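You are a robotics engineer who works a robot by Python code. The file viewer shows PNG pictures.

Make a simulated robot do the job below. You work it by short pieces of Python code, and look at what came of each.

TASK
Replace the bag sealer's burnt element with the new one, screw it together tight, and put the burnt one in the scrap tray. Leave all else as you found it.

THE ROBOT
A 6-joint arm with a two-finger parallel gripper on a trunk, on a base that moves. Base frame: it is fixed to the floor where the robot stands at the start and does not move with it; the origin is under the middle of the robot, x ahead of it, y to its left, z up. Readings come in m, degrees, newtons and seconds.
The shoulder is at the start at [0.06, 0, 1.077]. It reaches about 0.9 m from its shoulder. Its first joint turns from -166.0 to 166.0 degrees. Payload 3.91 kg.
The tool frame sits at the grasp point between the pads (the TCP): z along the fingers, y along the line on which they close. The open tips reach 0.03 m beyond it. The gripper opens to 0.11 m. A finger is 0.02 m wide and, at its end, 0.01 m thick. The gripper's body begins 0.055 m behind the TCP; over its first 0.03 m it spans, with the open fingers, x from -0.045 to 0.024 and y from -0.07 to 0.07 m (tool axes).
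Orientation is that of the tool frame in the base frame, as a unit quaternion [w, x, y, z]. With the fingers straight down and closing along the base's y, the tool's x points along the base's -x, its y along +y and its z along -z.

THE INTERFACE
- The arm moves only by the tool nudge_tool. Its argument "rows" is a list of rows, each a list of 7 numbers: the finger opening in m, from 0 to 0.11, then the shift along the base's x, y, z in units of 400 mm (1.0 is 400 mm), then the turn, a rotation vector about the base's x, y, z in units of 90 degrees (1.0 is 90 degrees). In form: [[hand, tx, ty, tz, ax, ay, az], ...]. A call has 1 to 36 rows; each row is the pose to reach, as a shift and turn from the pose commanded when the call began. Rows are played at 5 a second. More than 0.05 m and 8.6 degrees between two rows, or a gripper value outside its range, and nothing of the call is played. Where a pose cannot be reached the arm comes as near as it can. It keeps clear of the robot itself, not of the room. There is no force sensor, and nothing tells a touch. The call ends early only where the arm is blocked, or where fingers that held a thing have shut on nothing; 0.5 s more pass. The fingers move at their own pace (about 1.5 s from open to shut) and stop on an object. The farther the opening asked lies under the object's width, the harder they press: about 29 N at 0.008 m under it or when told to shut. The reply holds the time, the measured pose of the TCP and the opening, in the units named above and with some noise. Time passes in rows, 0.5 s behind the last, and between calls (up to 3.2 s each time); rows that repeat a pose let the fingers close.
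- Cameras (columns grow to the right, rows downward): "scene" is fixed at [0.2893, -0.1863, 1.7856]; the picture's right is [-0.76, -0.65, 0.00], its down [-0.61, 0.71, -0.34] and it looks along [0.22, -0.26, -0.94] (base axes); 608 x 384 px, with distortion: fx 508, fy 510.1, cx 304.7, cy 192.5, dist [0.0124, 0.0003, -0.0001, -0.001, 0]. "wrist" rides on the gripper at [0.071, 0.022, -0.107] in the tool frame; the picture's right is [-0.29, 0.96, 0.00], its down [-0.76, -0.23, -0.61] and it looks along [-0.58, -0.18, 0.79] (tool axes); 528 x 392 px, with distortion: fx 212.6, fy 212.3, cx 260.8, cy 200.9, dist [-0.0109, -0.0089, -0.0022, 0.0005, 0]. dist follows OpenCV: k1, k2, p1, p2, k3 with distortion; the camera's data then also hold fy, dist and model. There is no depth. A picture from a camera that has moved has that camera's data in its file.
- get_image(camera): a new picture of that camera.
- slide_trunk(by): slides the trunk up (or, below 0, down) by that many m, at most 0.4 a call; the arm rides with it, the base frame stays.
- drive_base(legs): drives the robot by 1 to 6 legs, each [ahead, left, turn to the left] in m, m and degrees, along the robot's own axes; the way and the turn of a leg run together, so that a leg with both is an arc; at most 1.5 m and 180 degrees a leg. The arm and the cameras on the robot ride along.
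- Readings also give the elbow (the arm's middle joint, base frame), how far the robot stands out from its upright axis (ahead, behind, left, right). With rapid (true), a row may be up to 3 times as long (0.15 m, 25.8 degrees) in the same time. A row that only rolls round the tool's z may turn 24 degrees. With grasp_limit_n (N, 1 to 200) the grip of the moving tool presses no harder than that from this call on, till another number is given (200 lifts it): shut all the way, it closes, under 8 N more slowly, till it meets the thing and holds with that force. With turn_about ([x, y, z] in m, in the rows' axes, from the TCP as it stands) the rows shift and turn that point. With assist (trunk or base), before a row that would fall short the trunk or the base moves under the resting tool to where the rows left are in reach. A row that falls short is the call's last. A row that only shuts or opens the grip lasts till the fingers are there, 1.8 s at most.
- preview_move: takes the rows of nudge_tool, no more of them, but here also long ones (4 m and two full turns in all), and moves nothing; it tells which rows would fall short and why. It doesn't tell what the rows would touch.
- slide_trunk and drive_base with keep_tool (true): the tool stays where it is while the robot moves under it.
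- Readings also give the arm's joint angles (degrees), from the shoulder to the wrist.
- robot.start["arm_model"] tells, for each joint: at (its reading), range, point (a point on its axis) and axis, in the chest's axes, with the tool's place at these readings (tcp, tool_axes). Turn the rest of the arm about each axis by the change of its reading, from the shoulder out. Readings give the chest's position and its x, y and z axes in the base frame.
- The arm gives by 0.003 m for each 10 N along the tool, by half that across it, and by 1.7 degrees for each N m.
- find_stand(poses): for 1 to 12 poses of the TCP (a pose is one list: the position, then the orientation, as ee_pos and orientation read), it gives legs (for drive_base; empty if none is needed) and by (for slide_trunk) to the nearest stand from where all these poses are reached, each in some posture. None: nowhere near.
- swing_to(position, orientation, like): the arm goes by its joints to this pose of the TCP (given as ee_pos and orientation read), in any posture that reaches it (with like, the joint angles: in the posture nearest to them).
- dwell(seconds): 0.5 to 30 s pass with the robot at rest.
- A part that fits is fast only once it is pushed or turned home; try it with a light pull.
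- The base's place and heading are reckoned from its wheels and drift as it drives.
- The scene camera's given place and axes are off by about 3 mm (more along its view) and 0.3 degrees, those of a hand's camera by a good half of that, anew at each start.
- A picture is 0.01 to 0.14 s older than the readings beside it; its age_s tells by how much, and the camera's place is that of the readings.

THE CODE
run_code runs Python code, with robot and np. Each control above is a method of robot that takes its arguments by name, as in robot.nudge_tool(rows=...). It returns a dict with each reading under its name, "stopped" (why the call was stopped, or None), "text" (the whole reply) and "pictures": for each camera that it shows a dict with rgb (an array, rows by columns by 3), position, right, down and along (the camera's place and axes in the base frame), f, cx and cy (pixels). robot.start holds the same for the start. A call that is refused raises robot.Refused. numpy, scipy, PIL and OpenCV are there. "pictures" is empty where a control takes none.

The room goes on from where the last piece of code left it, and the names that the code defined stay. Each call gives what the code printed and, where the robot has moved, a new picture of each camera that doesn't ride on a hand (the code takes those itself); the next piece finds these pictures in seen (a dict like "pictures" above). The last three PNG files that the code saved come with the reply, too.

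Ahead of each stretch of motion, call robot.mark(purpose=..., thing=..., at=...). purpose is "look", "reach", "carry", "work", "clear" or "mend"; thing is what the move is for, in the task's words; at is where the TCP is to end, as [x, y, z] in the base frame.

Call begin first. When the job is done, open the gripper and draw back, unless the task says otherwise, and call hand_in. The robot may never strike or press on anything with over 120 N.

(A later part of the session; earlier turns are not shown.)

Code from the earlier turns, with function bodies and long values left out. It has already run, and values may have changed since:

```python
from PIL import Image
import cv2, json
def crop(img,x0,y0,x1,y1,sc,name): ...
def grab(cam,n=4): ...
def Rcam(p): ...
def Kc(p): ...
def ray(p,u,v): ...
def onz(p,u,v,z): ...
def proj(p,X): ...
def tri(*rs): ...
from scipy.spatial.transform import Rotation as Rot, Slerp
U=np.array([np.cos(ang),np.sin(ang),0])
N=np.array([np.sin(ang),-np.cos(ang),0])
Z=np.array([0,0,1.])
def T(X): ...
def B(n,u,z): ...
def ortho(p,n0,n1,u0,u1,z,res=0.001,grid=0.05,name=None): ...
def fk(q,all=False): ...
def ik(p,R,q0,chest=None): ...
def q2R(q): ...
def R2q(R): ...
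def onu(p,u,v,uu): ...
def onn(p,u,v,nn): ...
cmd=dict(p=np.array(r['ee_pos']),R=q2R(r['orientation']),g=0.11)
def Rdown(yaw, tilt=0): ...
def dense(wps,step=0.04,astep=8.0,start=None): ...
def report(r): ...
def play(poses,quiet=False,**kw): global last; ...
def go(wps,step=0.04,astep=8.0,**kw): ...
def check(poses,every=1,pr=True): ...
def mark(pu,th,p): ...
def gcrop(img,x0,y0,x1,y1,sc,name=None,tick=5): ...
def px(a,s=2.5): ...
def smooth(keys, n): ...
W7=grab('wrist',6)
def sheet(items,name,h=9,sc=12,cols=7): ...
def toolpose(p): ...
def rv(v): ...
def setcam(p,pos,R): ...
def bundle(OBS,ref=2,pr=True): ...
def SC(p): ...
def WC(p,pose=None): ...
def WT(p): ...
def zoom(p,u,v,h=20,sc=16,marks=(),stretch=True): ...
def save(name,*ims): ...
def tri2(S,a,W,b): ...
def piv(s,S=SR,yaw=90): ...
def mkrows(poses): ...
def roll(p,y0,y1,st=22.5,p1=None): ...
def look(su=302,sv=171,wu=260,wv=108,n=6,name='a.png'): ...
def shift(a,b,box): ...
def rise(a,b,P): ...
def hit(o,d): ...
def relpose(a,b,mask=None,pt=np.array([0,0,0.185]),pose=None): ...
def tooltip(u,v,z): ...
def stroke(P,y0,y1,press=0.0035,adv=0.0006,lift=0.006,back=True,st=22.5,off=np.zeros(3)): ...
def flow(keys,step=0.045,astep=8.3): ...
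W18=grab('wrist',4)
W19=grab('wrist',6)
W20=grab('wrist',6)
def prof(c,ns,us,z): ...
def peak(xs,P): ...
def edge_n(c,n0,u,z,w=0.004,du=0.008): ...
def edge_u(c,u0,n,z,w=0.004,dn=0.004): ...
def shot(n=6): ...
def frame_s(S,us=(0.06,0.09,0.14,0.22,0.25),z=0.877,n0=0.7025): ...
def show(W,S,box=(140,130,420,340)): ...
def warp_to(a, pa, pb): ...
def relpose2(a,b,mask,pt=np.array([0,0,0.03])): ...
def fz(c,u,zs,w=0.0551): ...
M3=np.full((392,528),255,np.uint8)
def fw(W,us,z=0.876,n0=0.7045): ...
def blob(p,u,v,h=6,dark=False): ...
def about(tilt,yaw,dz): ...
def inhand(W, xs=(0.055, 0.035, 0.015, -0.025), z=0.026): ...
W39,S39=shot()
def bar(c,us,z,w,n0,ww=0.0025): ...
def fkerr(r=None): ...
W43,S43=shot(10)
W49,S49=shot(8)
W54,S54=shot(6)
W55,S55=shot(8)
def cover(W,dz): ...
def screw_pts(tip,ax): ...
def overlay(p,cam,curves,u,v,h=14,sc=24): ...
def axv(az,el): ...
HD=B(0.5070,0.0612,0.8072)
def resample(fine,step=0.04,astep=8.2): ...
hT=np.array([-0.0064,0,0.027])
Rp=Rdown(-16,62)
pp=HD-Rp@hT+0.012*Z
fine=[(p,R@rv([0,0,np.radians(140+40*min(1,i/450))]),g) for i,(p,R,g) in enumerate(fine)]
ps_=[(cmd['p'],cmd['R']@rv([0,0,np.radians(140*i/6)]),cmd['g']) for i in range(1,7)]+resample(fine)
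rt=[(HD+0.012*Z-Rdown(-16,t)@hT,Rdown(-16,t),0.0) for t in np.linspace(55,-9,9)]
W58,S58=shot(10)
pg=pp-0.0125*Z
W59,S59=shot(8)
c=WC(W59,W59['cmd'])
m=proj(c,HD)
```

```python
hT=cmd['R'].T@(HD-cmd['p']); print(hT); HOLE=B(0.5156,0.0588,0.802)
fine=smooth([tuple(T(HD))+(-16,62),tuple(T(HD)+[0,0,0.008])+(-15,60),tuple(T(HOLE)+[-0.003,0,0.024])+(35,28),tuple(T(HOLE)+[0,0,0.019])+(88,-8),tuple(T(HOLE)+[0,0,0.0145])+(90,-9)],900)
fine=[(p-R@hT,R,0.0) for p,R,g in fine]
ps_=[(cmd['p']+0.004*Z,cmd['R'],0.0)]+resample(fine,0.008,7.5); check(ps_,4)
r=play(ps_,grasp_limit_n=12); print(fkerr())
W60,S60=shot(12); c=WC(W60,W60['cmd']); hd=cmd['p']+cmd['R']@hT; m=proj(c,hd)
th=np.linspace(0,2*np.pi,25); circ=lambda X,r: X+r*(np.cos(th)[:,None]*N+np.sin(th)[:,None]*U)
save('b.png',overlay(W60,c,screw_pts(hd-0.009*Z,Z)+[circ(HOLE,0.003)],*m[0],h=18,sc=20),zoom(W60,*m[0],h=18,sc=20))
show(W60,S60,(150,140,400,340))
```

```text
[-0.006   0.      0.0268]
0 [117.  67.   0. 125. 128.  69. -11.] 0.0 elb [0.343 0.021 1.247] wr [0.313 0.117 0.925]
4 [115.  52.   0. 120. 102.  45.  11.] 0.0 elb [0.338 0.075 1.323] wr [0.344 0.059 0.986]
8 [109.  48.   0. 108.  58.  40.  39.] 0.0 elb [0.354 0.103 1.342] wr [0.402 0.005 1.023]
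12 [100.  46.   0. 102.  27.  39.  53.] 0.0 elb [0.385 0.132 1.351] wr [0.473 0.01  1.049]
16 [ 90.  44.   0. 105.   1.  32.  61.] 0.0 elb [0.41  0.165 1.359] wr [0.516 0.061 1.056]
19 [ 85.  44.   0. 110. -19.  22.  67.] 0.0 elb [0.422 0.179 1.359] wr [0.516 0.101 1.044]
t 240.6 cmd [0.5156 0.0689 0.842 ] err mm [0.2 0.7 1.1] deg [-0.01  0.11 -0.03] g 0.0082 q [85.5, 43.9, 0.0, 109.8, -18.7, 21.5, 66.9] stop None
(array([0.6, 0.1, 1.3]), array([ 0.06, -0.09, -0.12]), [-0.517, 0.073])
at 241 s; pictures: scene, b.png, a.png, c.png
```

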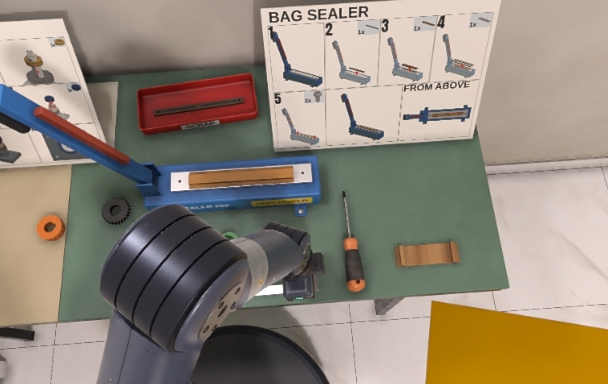

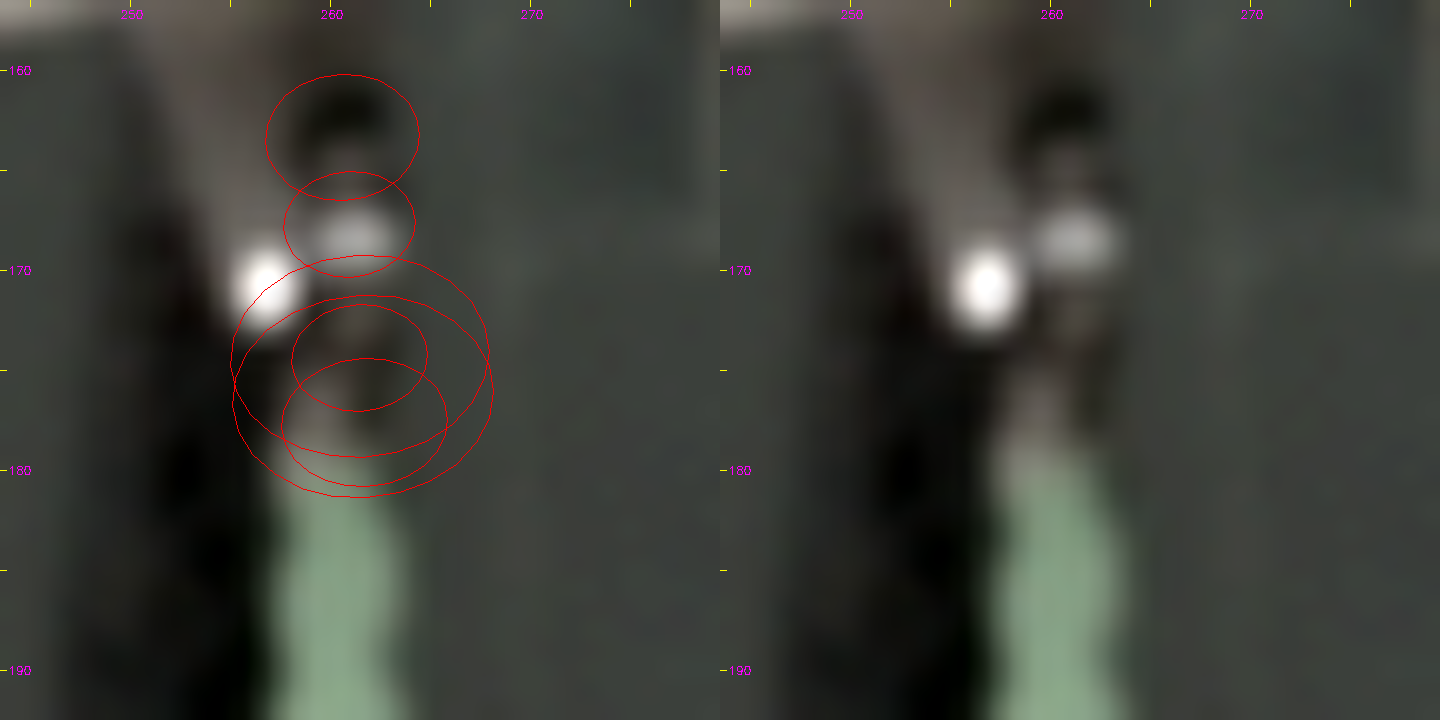

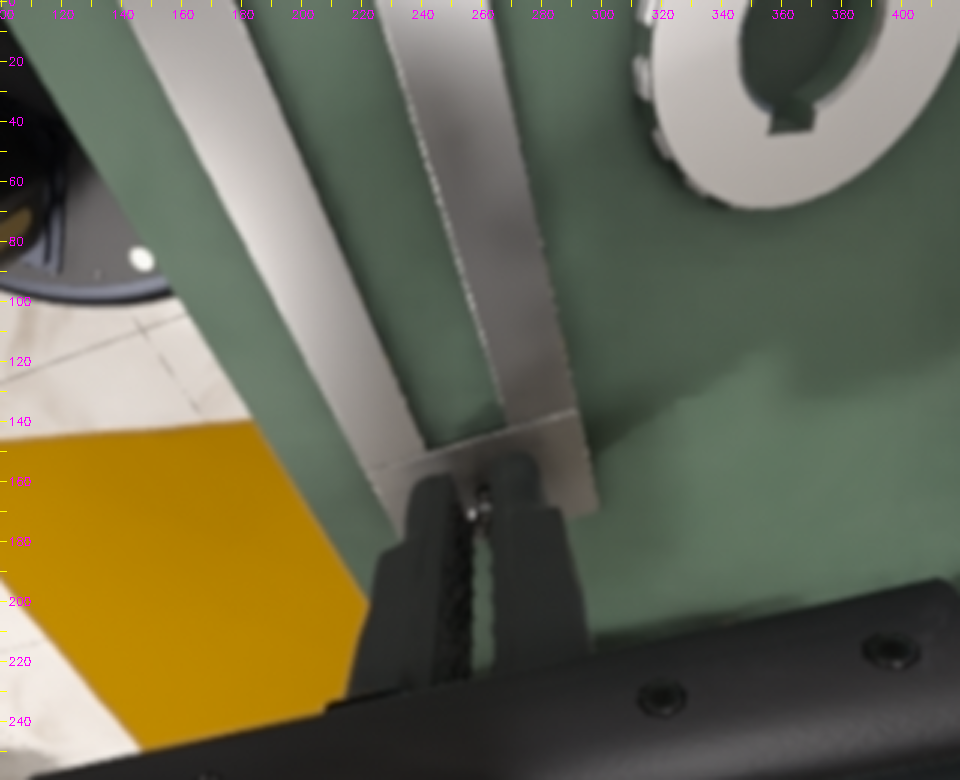

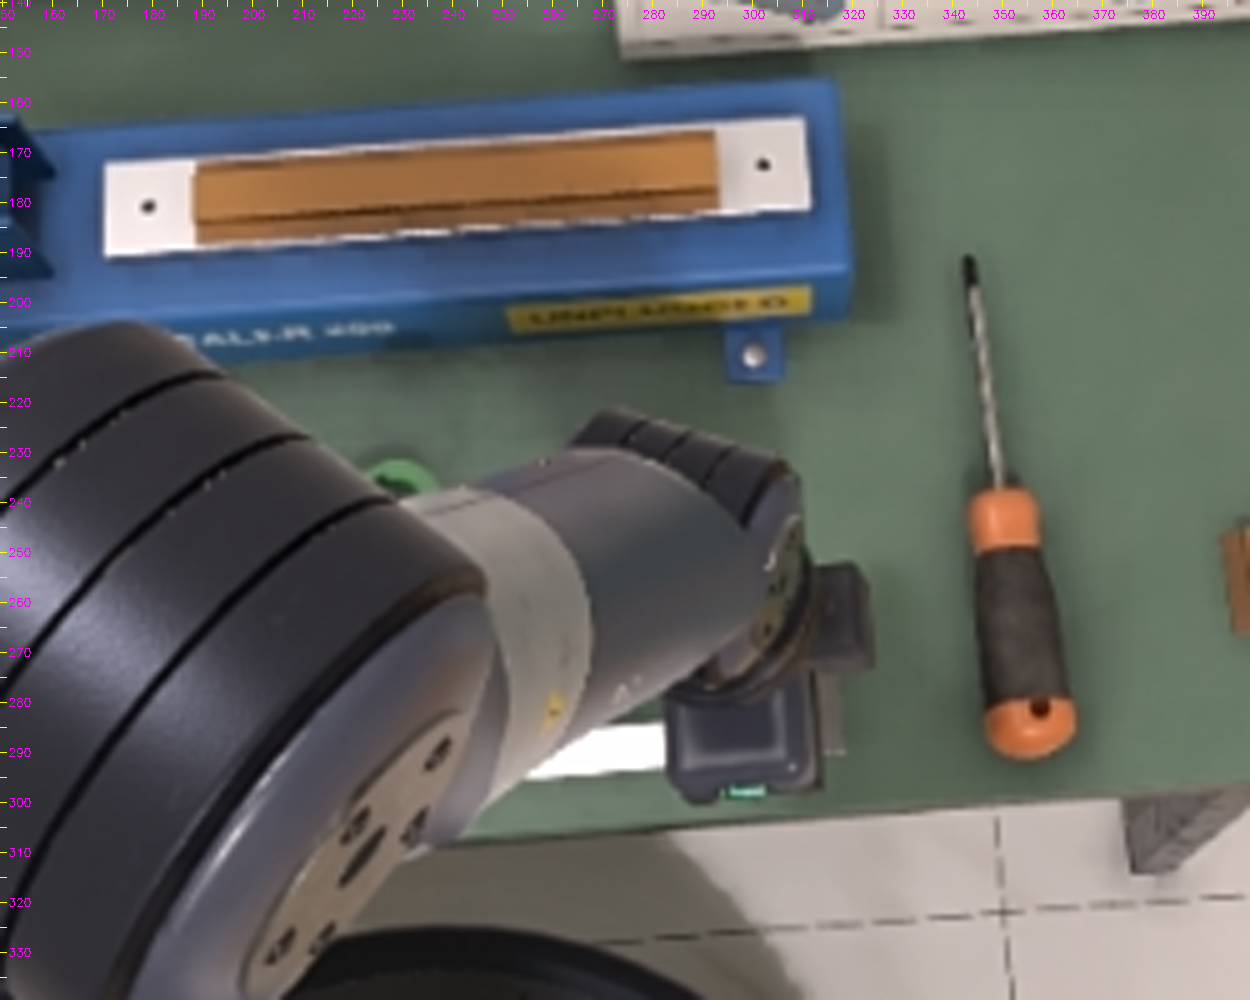

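```python
print(bar(c,(0.066,0.09,0.12,0.15),0.802,0.0545,0.5156),edge_u(c,0.075,0.5156,0.802,w=.003),edge_u(c,0.043,0.538,0.802,w=.003,dn=.002))
def bright(W,k=3,o=10): Wb=dict(W); Wb['rgb']=np.clip((W['rgb'].astype(float)-o)*k,0,255).astype(np.uint8); return Wb
save('b.png',zoom(bright(W60),260,170,h=14,sc=24,stretch=False),zoom(W59,260,170,h=14,sc=24))
```

```text
[(0.0546, 0.5164), (0.0544, 0.5162), (0.0541, 0.516), (0.0544, 0.516)] 0.0748 0.0426
at 241 s; pictures: b.png
```

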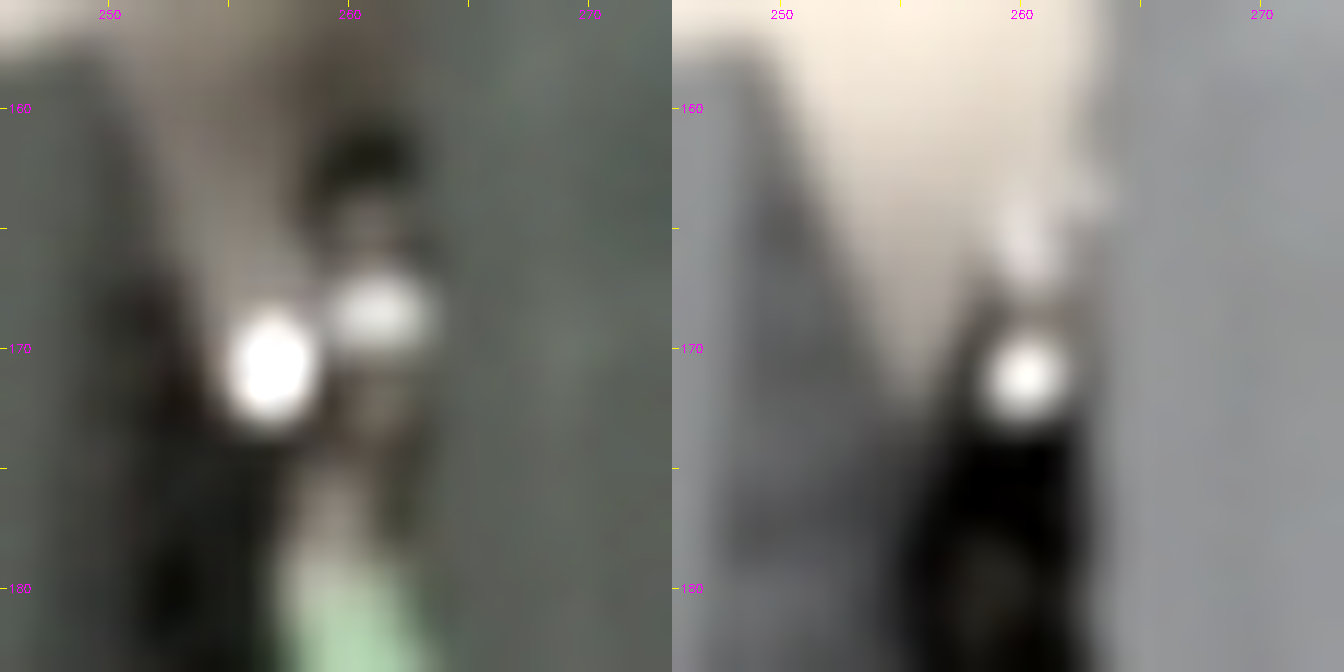

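```python
p0=cmd['p']+B(0,-0.0005,0)
r=go([(p0-0.004*Z,None,None,0.002),(p0-0.0078*Z,None,None,0.001)],grasp_limit_n=5); print(fkerr())
W61,S61=shot(12); c=WC(W61,W61['cmd'])
print(bar(c,(0.066,0.09,0.12,0.15),0.802,0.0545,0.5156),edge_u(c,0.075,0.5156,0.802,w=.003),relpose2(W60,W61,M3))
save('b.png',zoom(bright(W60),260,170,h=14,sc=24,stretch=False),zoom(bright(W61),260,170,h=14,sc=24,stretch=False))
```

```text
t 242.7 cmd [0.5156 0.0684 0.8342] err mm [-0.   0.2  3.7] deg [-0.16  0.04 -0.13] g 0.0082 q [85.4, 44.8, 0.0, 109.6, -19.8, 20.9, 68.1] stop None
(array([1. , 0.2, 4. ]), array([-0.08,  0.02, -0.13]), [-0.517, 0.073])
[(0.0534, 0.517), (0.0531, 0.5168), (0.0529, 0.5167), (0.053, 0.5166)] 0.077 (array([-0.23, -0.1 ,  3.6 ]), array([-0.14,  0.12,  0.02]), 31, 0.125)
at 243 s; pictures: scene, b.png
```

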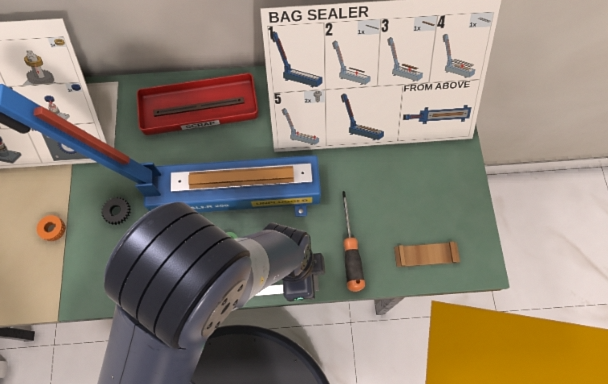

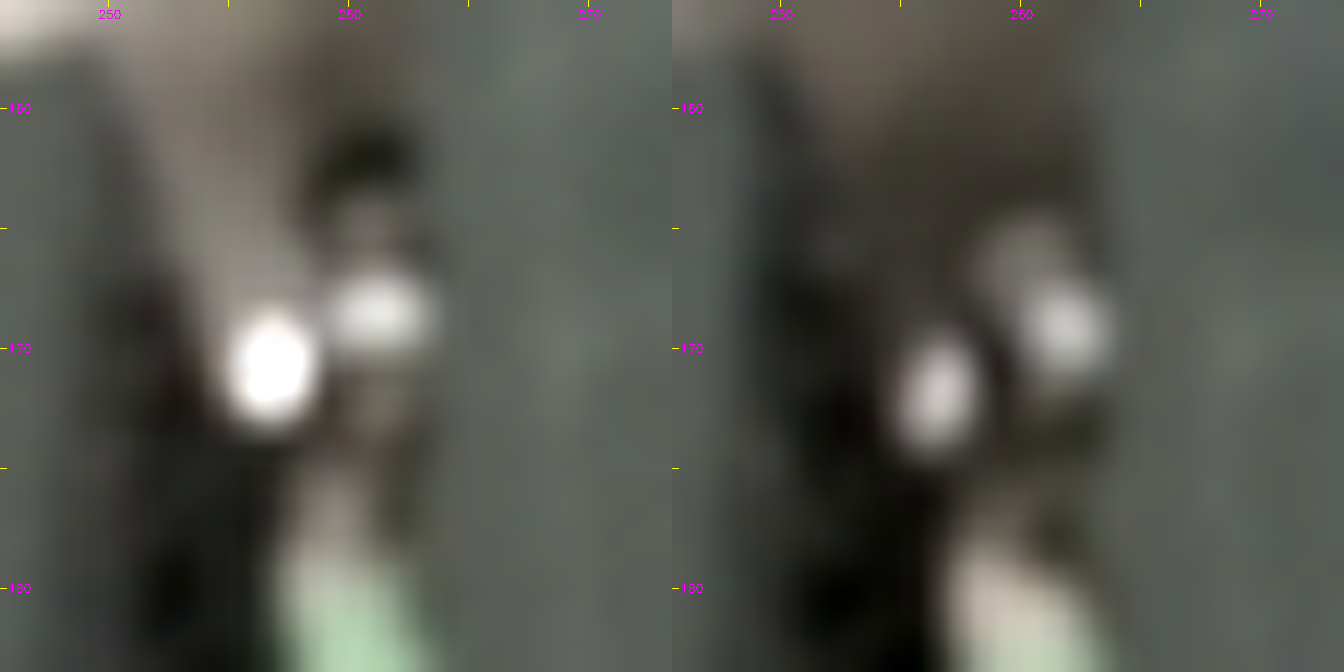

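```python
p1=p0+B(0.0003,0.0009,0)
r=go([(p0-0.003*Z,None,None,0.003),(p1-0.003*Z,None,None),(p1-0.0078*Z,None,None,0.0012)]); print(fkerr())
W62,S62=shot(12); c=WC(W62,W62['cmd'])
print(bar(c,(0.066,0.09,0.12,0.15),0.802,0.0545,0.5156),edge_u(c,0.075,0.5156,0.802,w=.003),relpose2(W60,W62,M3),relpose2(W61,W62,M3))
save('b.png',zoom(bright(W61),260,170,h=14,sc=24,stretch=False),zoom(bright(W62),260,170,h=14,sc=24,stretch=False))
```

```text
t 244.3 cmd [0.5159 0.0693 0.8342] err mm [0.1 1.3 3.8] deg [ 0.05 -0.05 -0.12] g 0.0083 q [85.3, 44.8, 0.0, 109.6, -19.4, 20.9, 67.9] stop None
(array([1.4, 0.2, 4. ]), array([ 0.05, -0.06, -0.19]), [-0.517, 0.073])
[(0.0531, 0.5167), (0.0531, 0.5165), (0.0529, 0.5162), (0.0529, 0.5161)] 0.0766 (array([0.3 , 0.08, 3.41]), array([-0.  ,  0.05, -0.01]), 31, 0.109) (array([ 0.54,  0.14, -0.13]), array([ 0.17, -0.04,  0.01]), 47, 0.112)
at 244 s; pictures: scene, b.png
```

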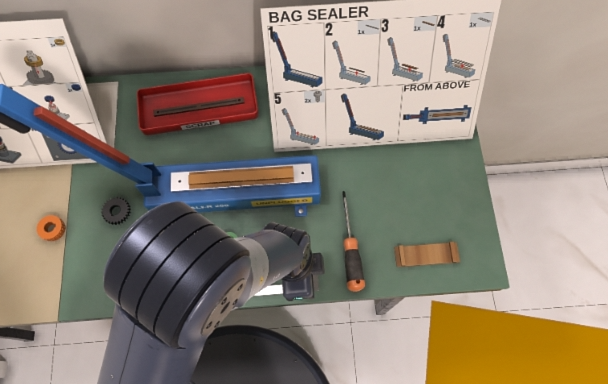

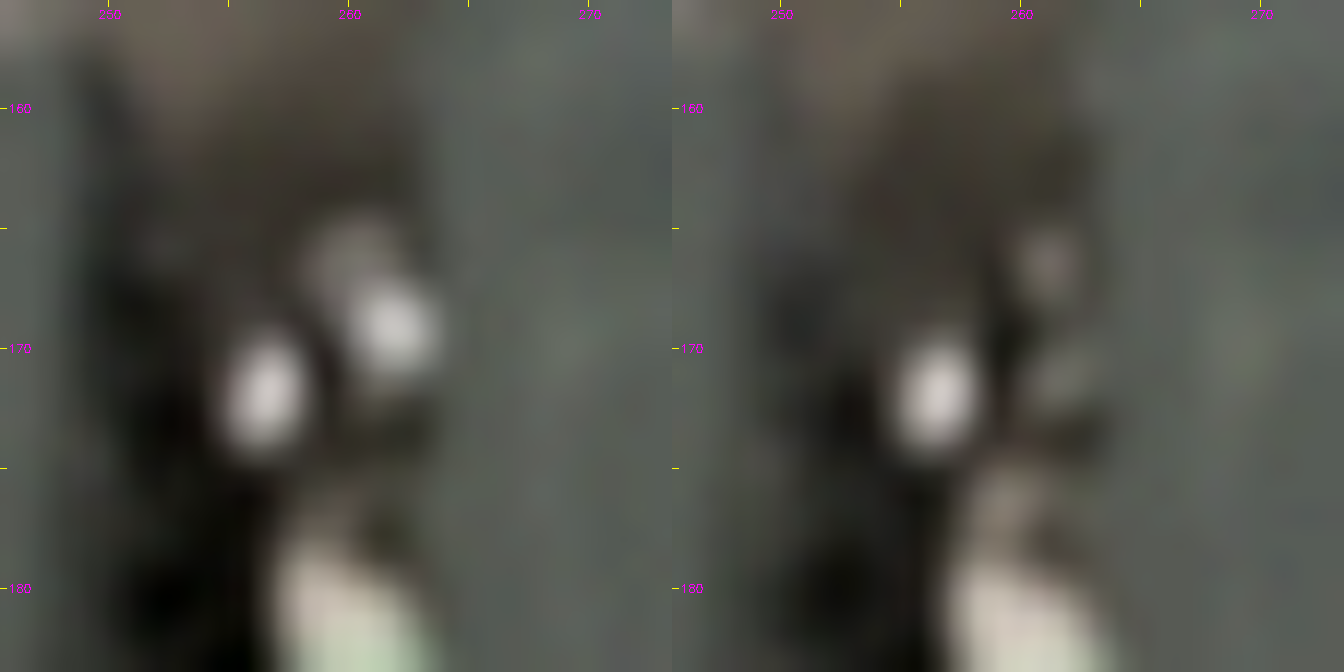

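```python
tT=np.array([-0.0052,0,0.0367])
TP0=B(0.5157,0.0688,0.8372)+Rdown(90,-9)@tT; print(T(TP0))
def tp(e,h,tilt,dn=0): R=Rdown(90,tilt); return (TP0+B(dn,e,h)/1e3-R@tT,R,0.0)
ps_=[tp(0.5,1,-9),tp(0.6,2.5,-4),tp(0.7,3,2),tp(0.7,3,8),tp(0.7,3,14),tp(0.7,2,14),tp(0.7,1,14),tp(0.7,0.2,14),tp(0.5,-0.5,14)]
check(ps_,4)
r=play(ps_,grasp_limit_n=18); print(fkerr())
W63,S63=shot(12); c=WC(W63,W63['cmd'])
print(bar(c,(0.066,0.08,0.095),0.802,0.0545,0.5156),edge_u(c,0.075,0.5156,0.802,w=.003))
def fs(S): c=SC(S); return bar(c,(0.051,),0.802,0.0545,0.5145),edge_u(c,0.0425,0.495,0.802)
print(fs(S54),fs(S63))
save('b.png',zoom(bright(W62),260,170,h=14,sc=20,stretch=False),zoom(bright(W63,2),260,170,h=14,sc=20,stretch=False),zoom(W63,260,150,h=70,sc=4,stretch=False))
```

```text
[0.5157 0.0579 0.8018]
0 [ 85.  45.   0. 110. -20.  21.  68.] 0.0 elb [0.425 0.178 1.356] wr [0.516 0.101 1.041]
4 [95. 50.  0. 96. 12. 46. 30.] 0.0 elb [0.411 0.131 1.335] wr [0.516 0.005 1.041]
8 [95. 50.  0. 96. 13. 45. 30.] 0.0 elb [0.412 0.129 1.333] wr [0.516 0.005 1.037]
t 246.2 cmd [0.5157 0.0546 0.8381] err mm [0.4 0.4 1.4] deg [ 0.04 -0.3  -0.09] g 0.0083 q [95.5, 49.8, 0.0, 96.5, 12.9, 45.1, 29.7] stop None
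(array([0.6, 0.6, 1.9]), array([-0.04, -0.29, -0.13]), [-0.517, 0.073])
[(0.0536, 0.5156), (0.054, 0.5156), (0.054, 0.5156)] 0.0747
([(0.0543, 0.5141)], 0.0428) ([(0.055, 0.515)], 0.0428)
at 246 s; pictures: scene, b.png
```

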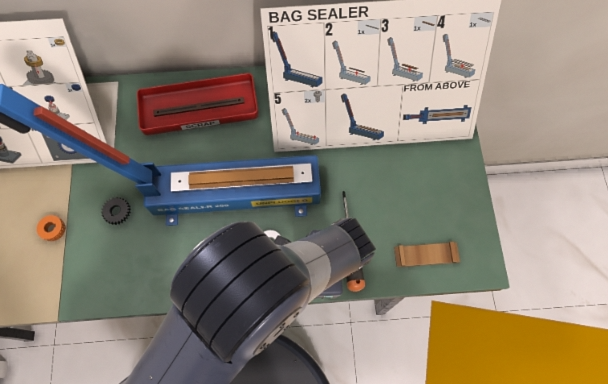

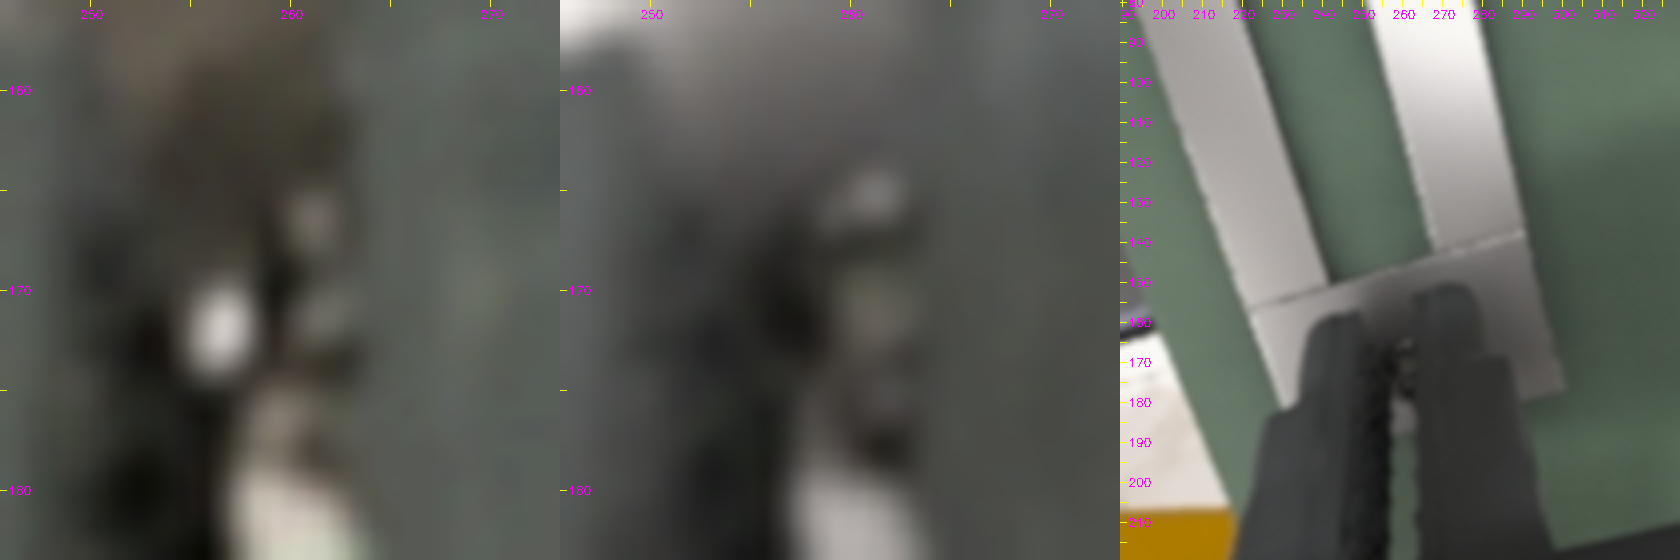

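```python
ps_=[tp(-0.2,-0.6,14),tp(-0.8,-0.6,14)]+[tp(-0.8,-0.7,t) for t in (10,6,2,-2,-6,-9)]+[tp(-0.7,-1.6,-9),tp(-0.6,-2.6,-9)]
r=play(ps_); print(fkerr())
W64,S64=shot(12); c=WC(W64,W64['cmd'])
print(bar(c,(0.066,0.09,0.12,0.15),0.802,0.0545,0.5156),edge_u(c,0.075,0.5156,0.802,w=.003),relpose2(W62,W64,M3)[0]+T(cmd['p']-W62['cmd'][0])*1e3)
print(fs(S54),fs(S64))
save('b.png',zoom(bright(W62),260,170,h=14,sc=20,stretch=False),zoom(bright(W64),260,170,h=14,sc=20,stretch=False),zoom(W64,260,150,h=70,sc=4,stretch=False))
```

```text
t 248.4 cmd [0.5157 0.0682 0.8346] err mm [-0.1 -1.2  2.8] deg [-0.16  0.04 -0.13] g 0.0083 q [85.4, 44.8, 0.0, 109.6, -20.4, 20.7, 68.6] stop None
(array([ 1.3, -0.6,  3.8]), array([-0.35, -0.07, -0.05]), [-0.517, 0.073])
[(0.0534, 0.5165), (0.0534, 0.5163), (0.0531, 0.5161), (0.0535, 0.5161)] 0.0765 [-0.2    -1.8722 -0.5036]
([(0.0543, 0.5141)], 0.0428) ([(0.0568, 0.514)], 0.0442)
at 248 s; pictures: scene, b.png
```

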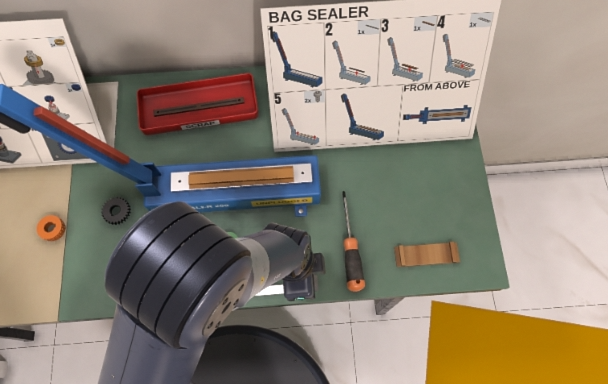

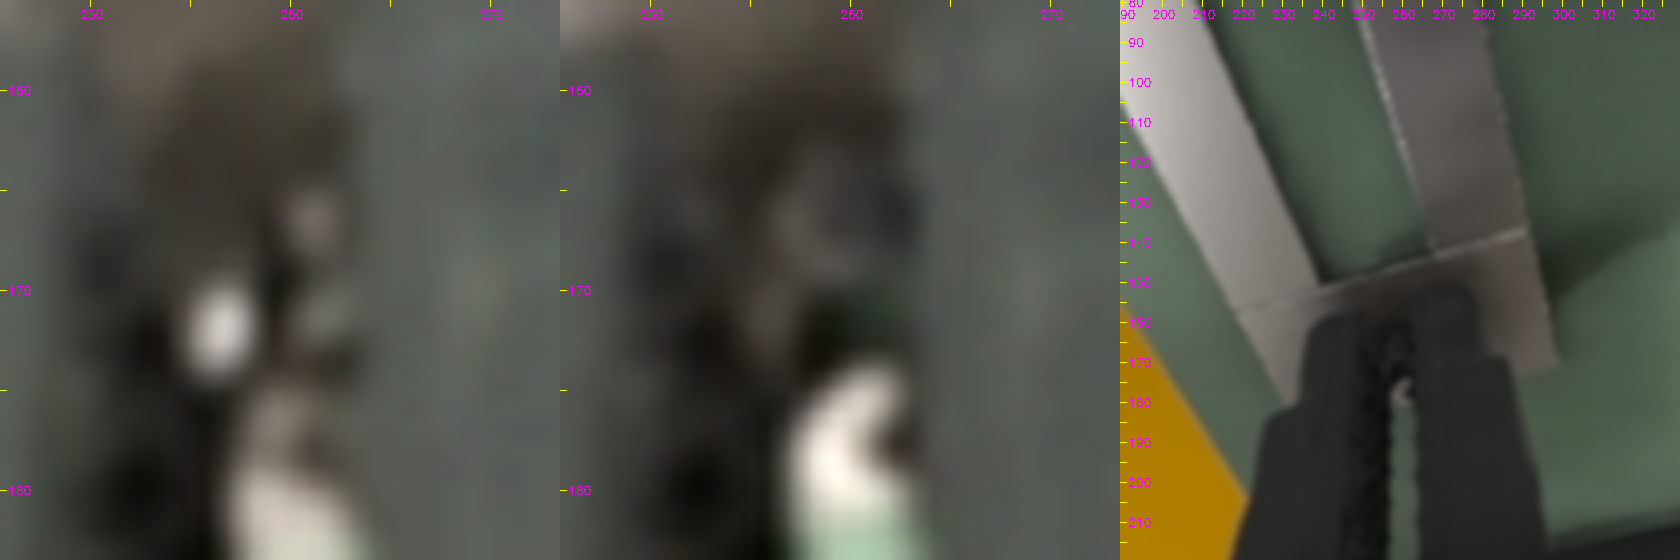

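```python
def planeview(c,O,ex,ey,w,h,res):
    xs=np.arange(0,w,res); ys=np.arange(h,0,-res); XX,YY=np.meshgrid(xs,ys); X=O+XX[...,None]*ex+YY[...,None]*ey
    uv=proj(c,X.reshape(-1,3)).reshape(len(ys),len(xs),2).astype(np.float32); return cv2.remap(c['rgb'],uv[...,0],uv[...,1],cv2.INTER_CUBIC)
ey=B(0.137,0,0.273); ey/=np.linalg.norm(ey); O=B(0.80,0.06,0.797)+ey*0.075
save('a.png',*[planeview(WC(W),O,-U,ey,0.08,0.08,0.0002) for W in (W18,W19,W20,W7)])
ims=[]
for W in (W39,W43,W49,W55,W58,W59):
    c=WC(W,W['cmd']); X=B(0.5152,0.2945,0.802); m=proj(c,X)[0]; print(m)
    if 14<m[0]<510 and 14<m[1]<370:
        rect=np.array([B(0.488,0.2775,0.802),B(0.488,0.3105,0.802),B(0.5424,0.3105,0.802),B(0.5424,0.2775,0.802),B(0.488,0.2775,0.802)])
        ims.append(overlay(W,c,[rect,circ(X,.003),circ(X+0.006*Z,.0042),circ(X+0.009*Z,.0035)],*m,h=14,sc=18))
while len(ims)%3: ims.append(ims[0]*0)
Image.fromarray(np.vstack([np.hstack(ims[i:i+3]) for i in range(0,len(ims),3)])).save('b.png')
```

```text
[421.2051 164.738 ]
[413.4846 157.0051]
[436.2287 184.7666]
[434.0905 191.0803]
[ 36.8719 299.767 ]
[ 20.9697 299.5663]
at 248 s; pictures: a.png, b.png
```

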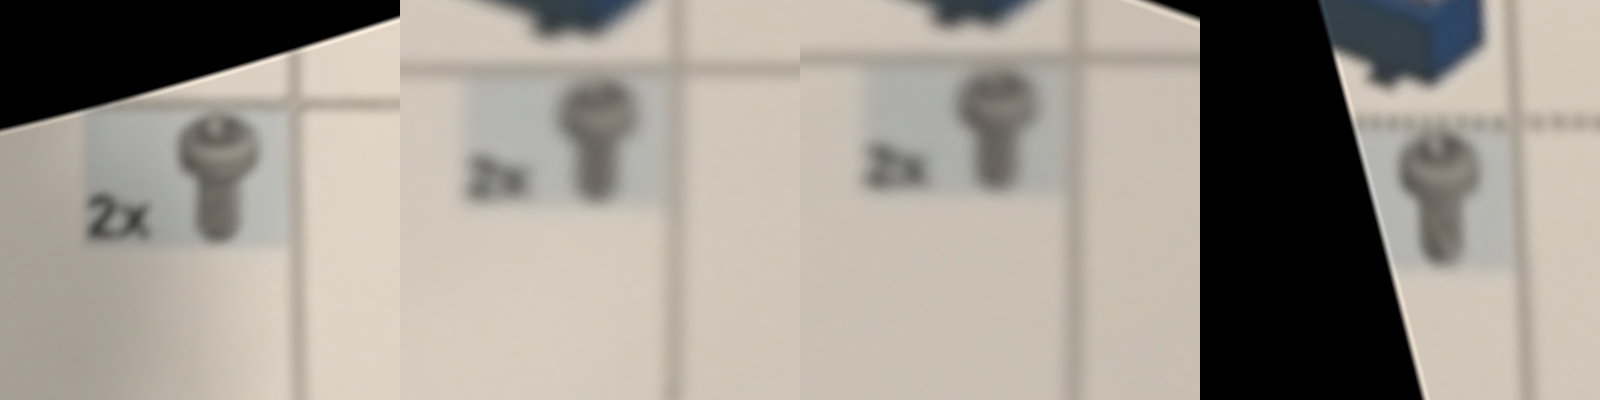

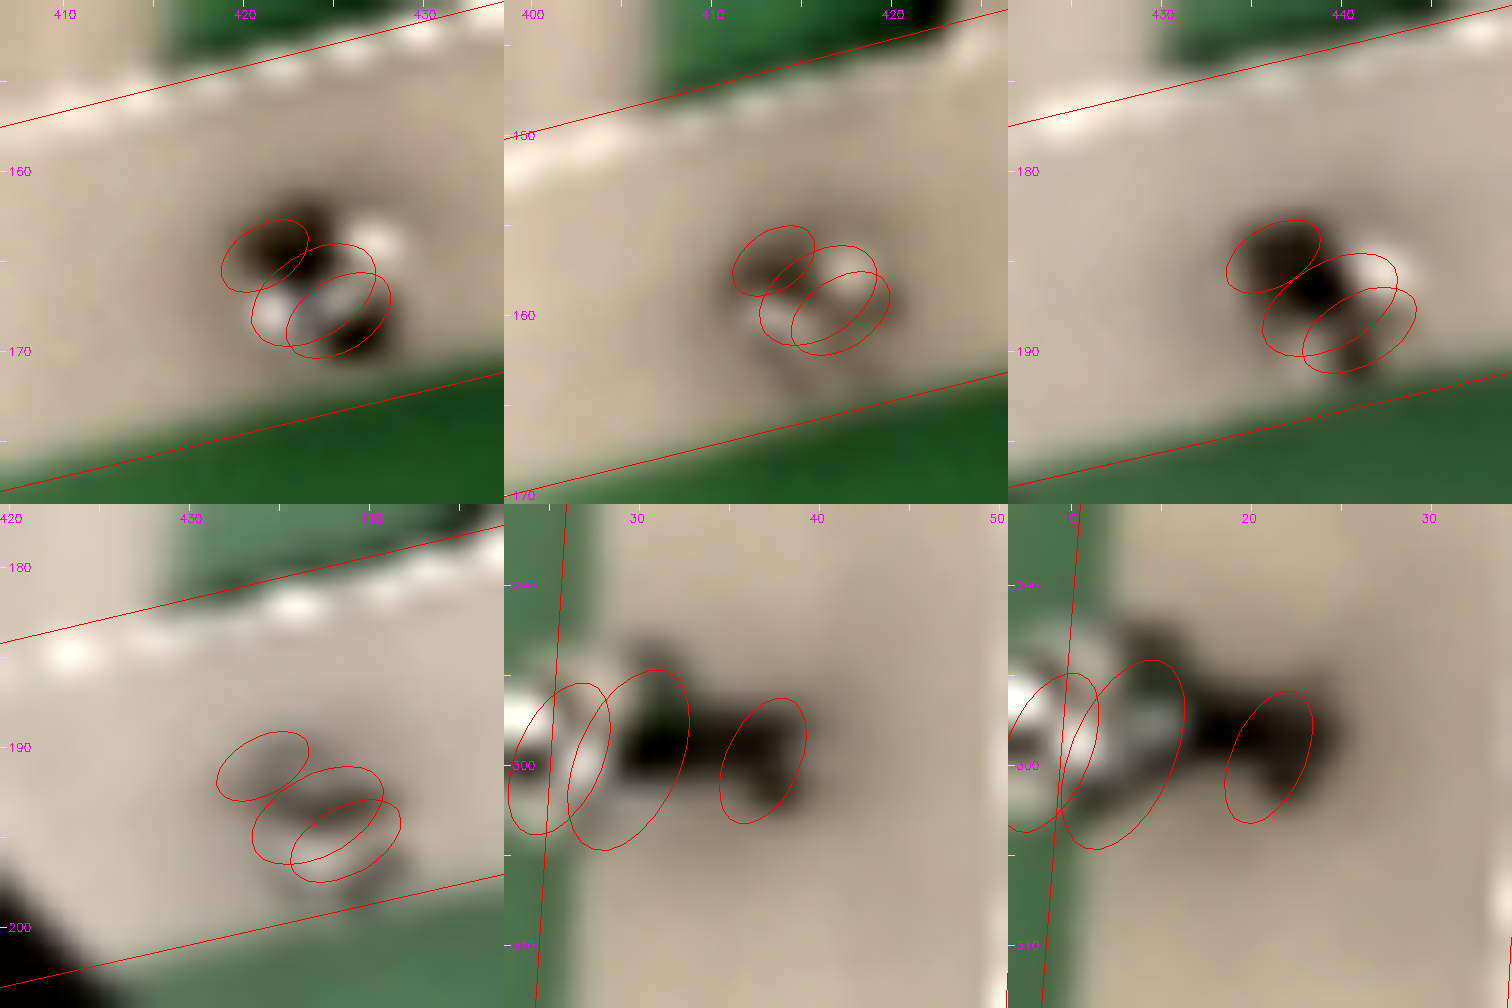

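```python
r=go([(B(0.5153,0.0690,0.8362),None,None),(B(0.5153,0.0699,0.8365),None,None),(None,None,None),(None,None,0.016)],grasp_limit_n=4); print(fkerr())
W65,S65=shot(8)
FP2=B(0.5153,0.1765,0.830)
ps_=flow([tuple(T(cmd['p']))+(90,-9,0.016),(0.5153,0.0712,0.85,90,-9,0.018),(0.5153,0.12,0.858,90,-4,0.05),(0.5153,0.1765,0.842,90,0,0.064)],step=0.018)
mark('reach','clamp frame',FP2)
r=play(ps_); print(fkerr())
W66,S66=shot(8); c=WC(W66,W66['cmd']); print(bar(c,(0.14,0.2,0.22,0.245),0.802,0.0545,0.5156))
save('b.png',zoom(bright(W65,2),260,170,h=14,sc=20,stretch=False),zoom(S66,309,277,h=14,sc=20)); show(W66,S66,(150,140,400,340))
```

```text
t 249.4 cmd [0.5153 0.0699 0.8365] err mm [ 0.   0.4 -0.4] deg [ 0.27 -0.14 -0.16] g 0.0161 q [85.4, 44.9, 0.0, 109.9, -19.3, 20.4, 67.6] stop None
(array([0.8, 0.6, 0.4]), array([ 0.15, -0.19, -0.01]), [-0.517, 0.073])
t 251.3 cmd [0.5153 0.1765 0.842 ] err mm [-0.8  1.3  0.2] deg [-0.24 -0.27 -0.15] g 0.0626 q [74.7, 40.7, 0.0, 118.3, -0.4, 20.7, 60.9] stop None
(array([-0.3,  0.2,  1.3]), array([-0.29, -0.21, -0.09]), [-0.517, 0.073])
[(0.0543, 0.5168), (0.0542, 0.5165), (0.0542, 0.5164), (0.0543, 0.5163)]
at 251 s; pictures: scene, b.png, a.png, c.png
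```

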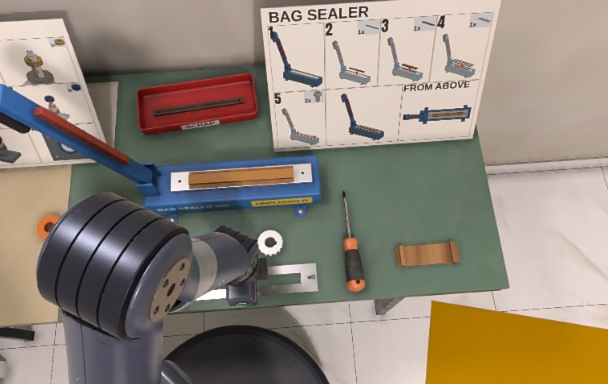

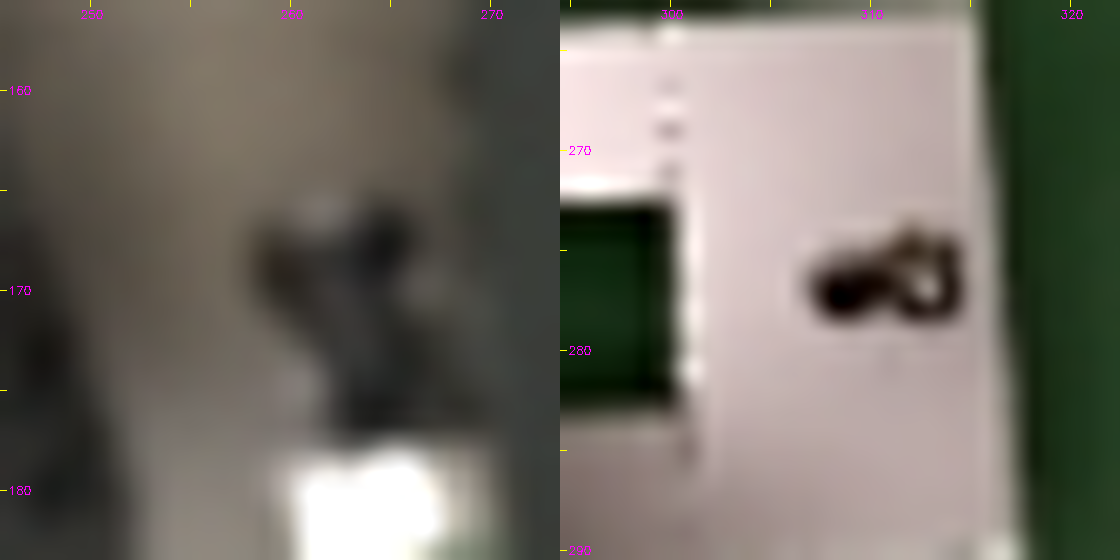

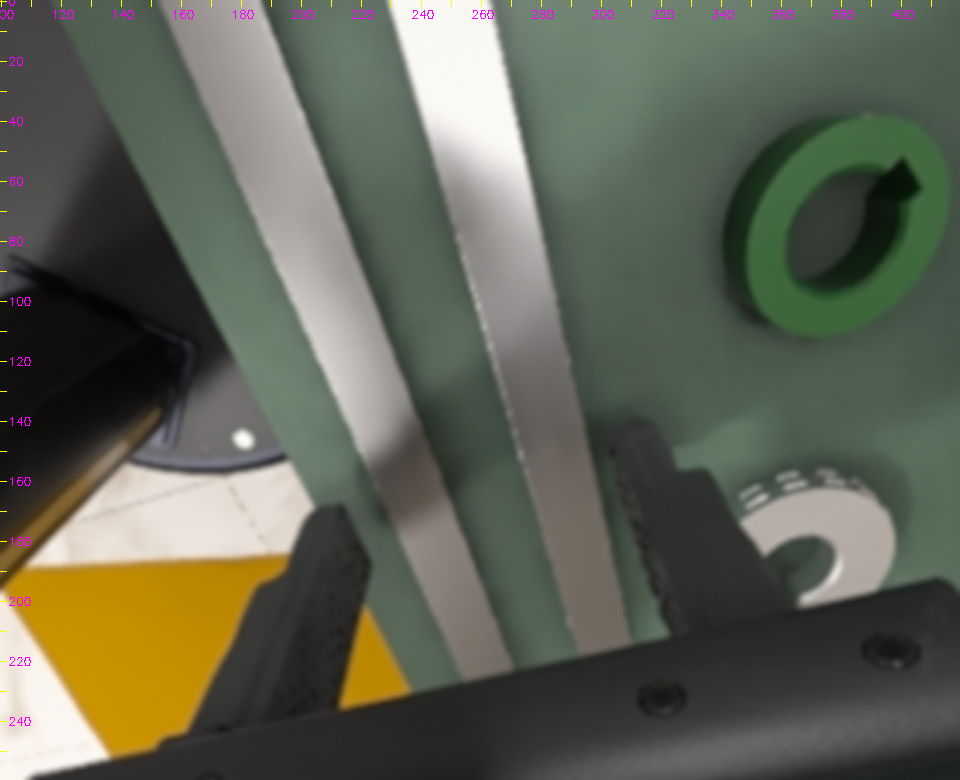

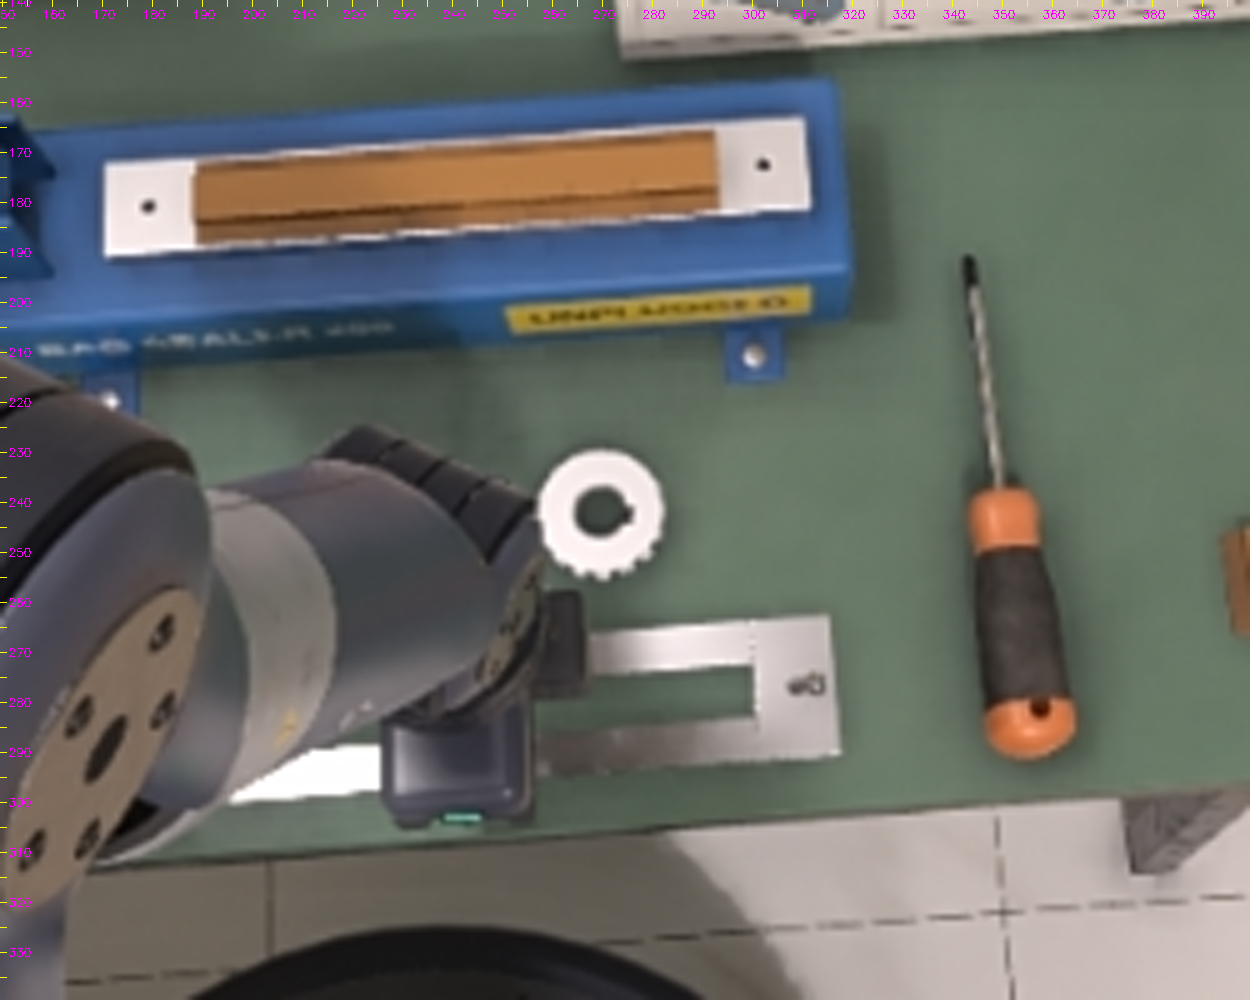

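```python
print(cmd, T(cmd['p']))
```

```text
{'p': array([ 0.488 , -0.2421,  0.842 ]), 'R': array([[ 0.7107,  0.7035, -0.    ],
       [ 0.7035, -0.7107, -0.    ],
       [-0.    ,  0.    , -1.    ]]), 'g': np.float64(0.06400000000000002)} [0.5153 0.1765 0.842 ]
at 251 s; pictures: none, as the robot has not moved
```

```python
W70,S70=shot(10)
gcrop(W70['rgb'],0,0,528,392,2,'a.png',tick=20)
gcrop(S70['rgb'],140,130,420,340,5,'c.png')
save('b.png',zoom(S70,310,276,h=14,sc=22),zoom(S70,180,286,h=14,sc=22))
```

```text
at 251 s; pictures: a.png, c.png, b.png
```

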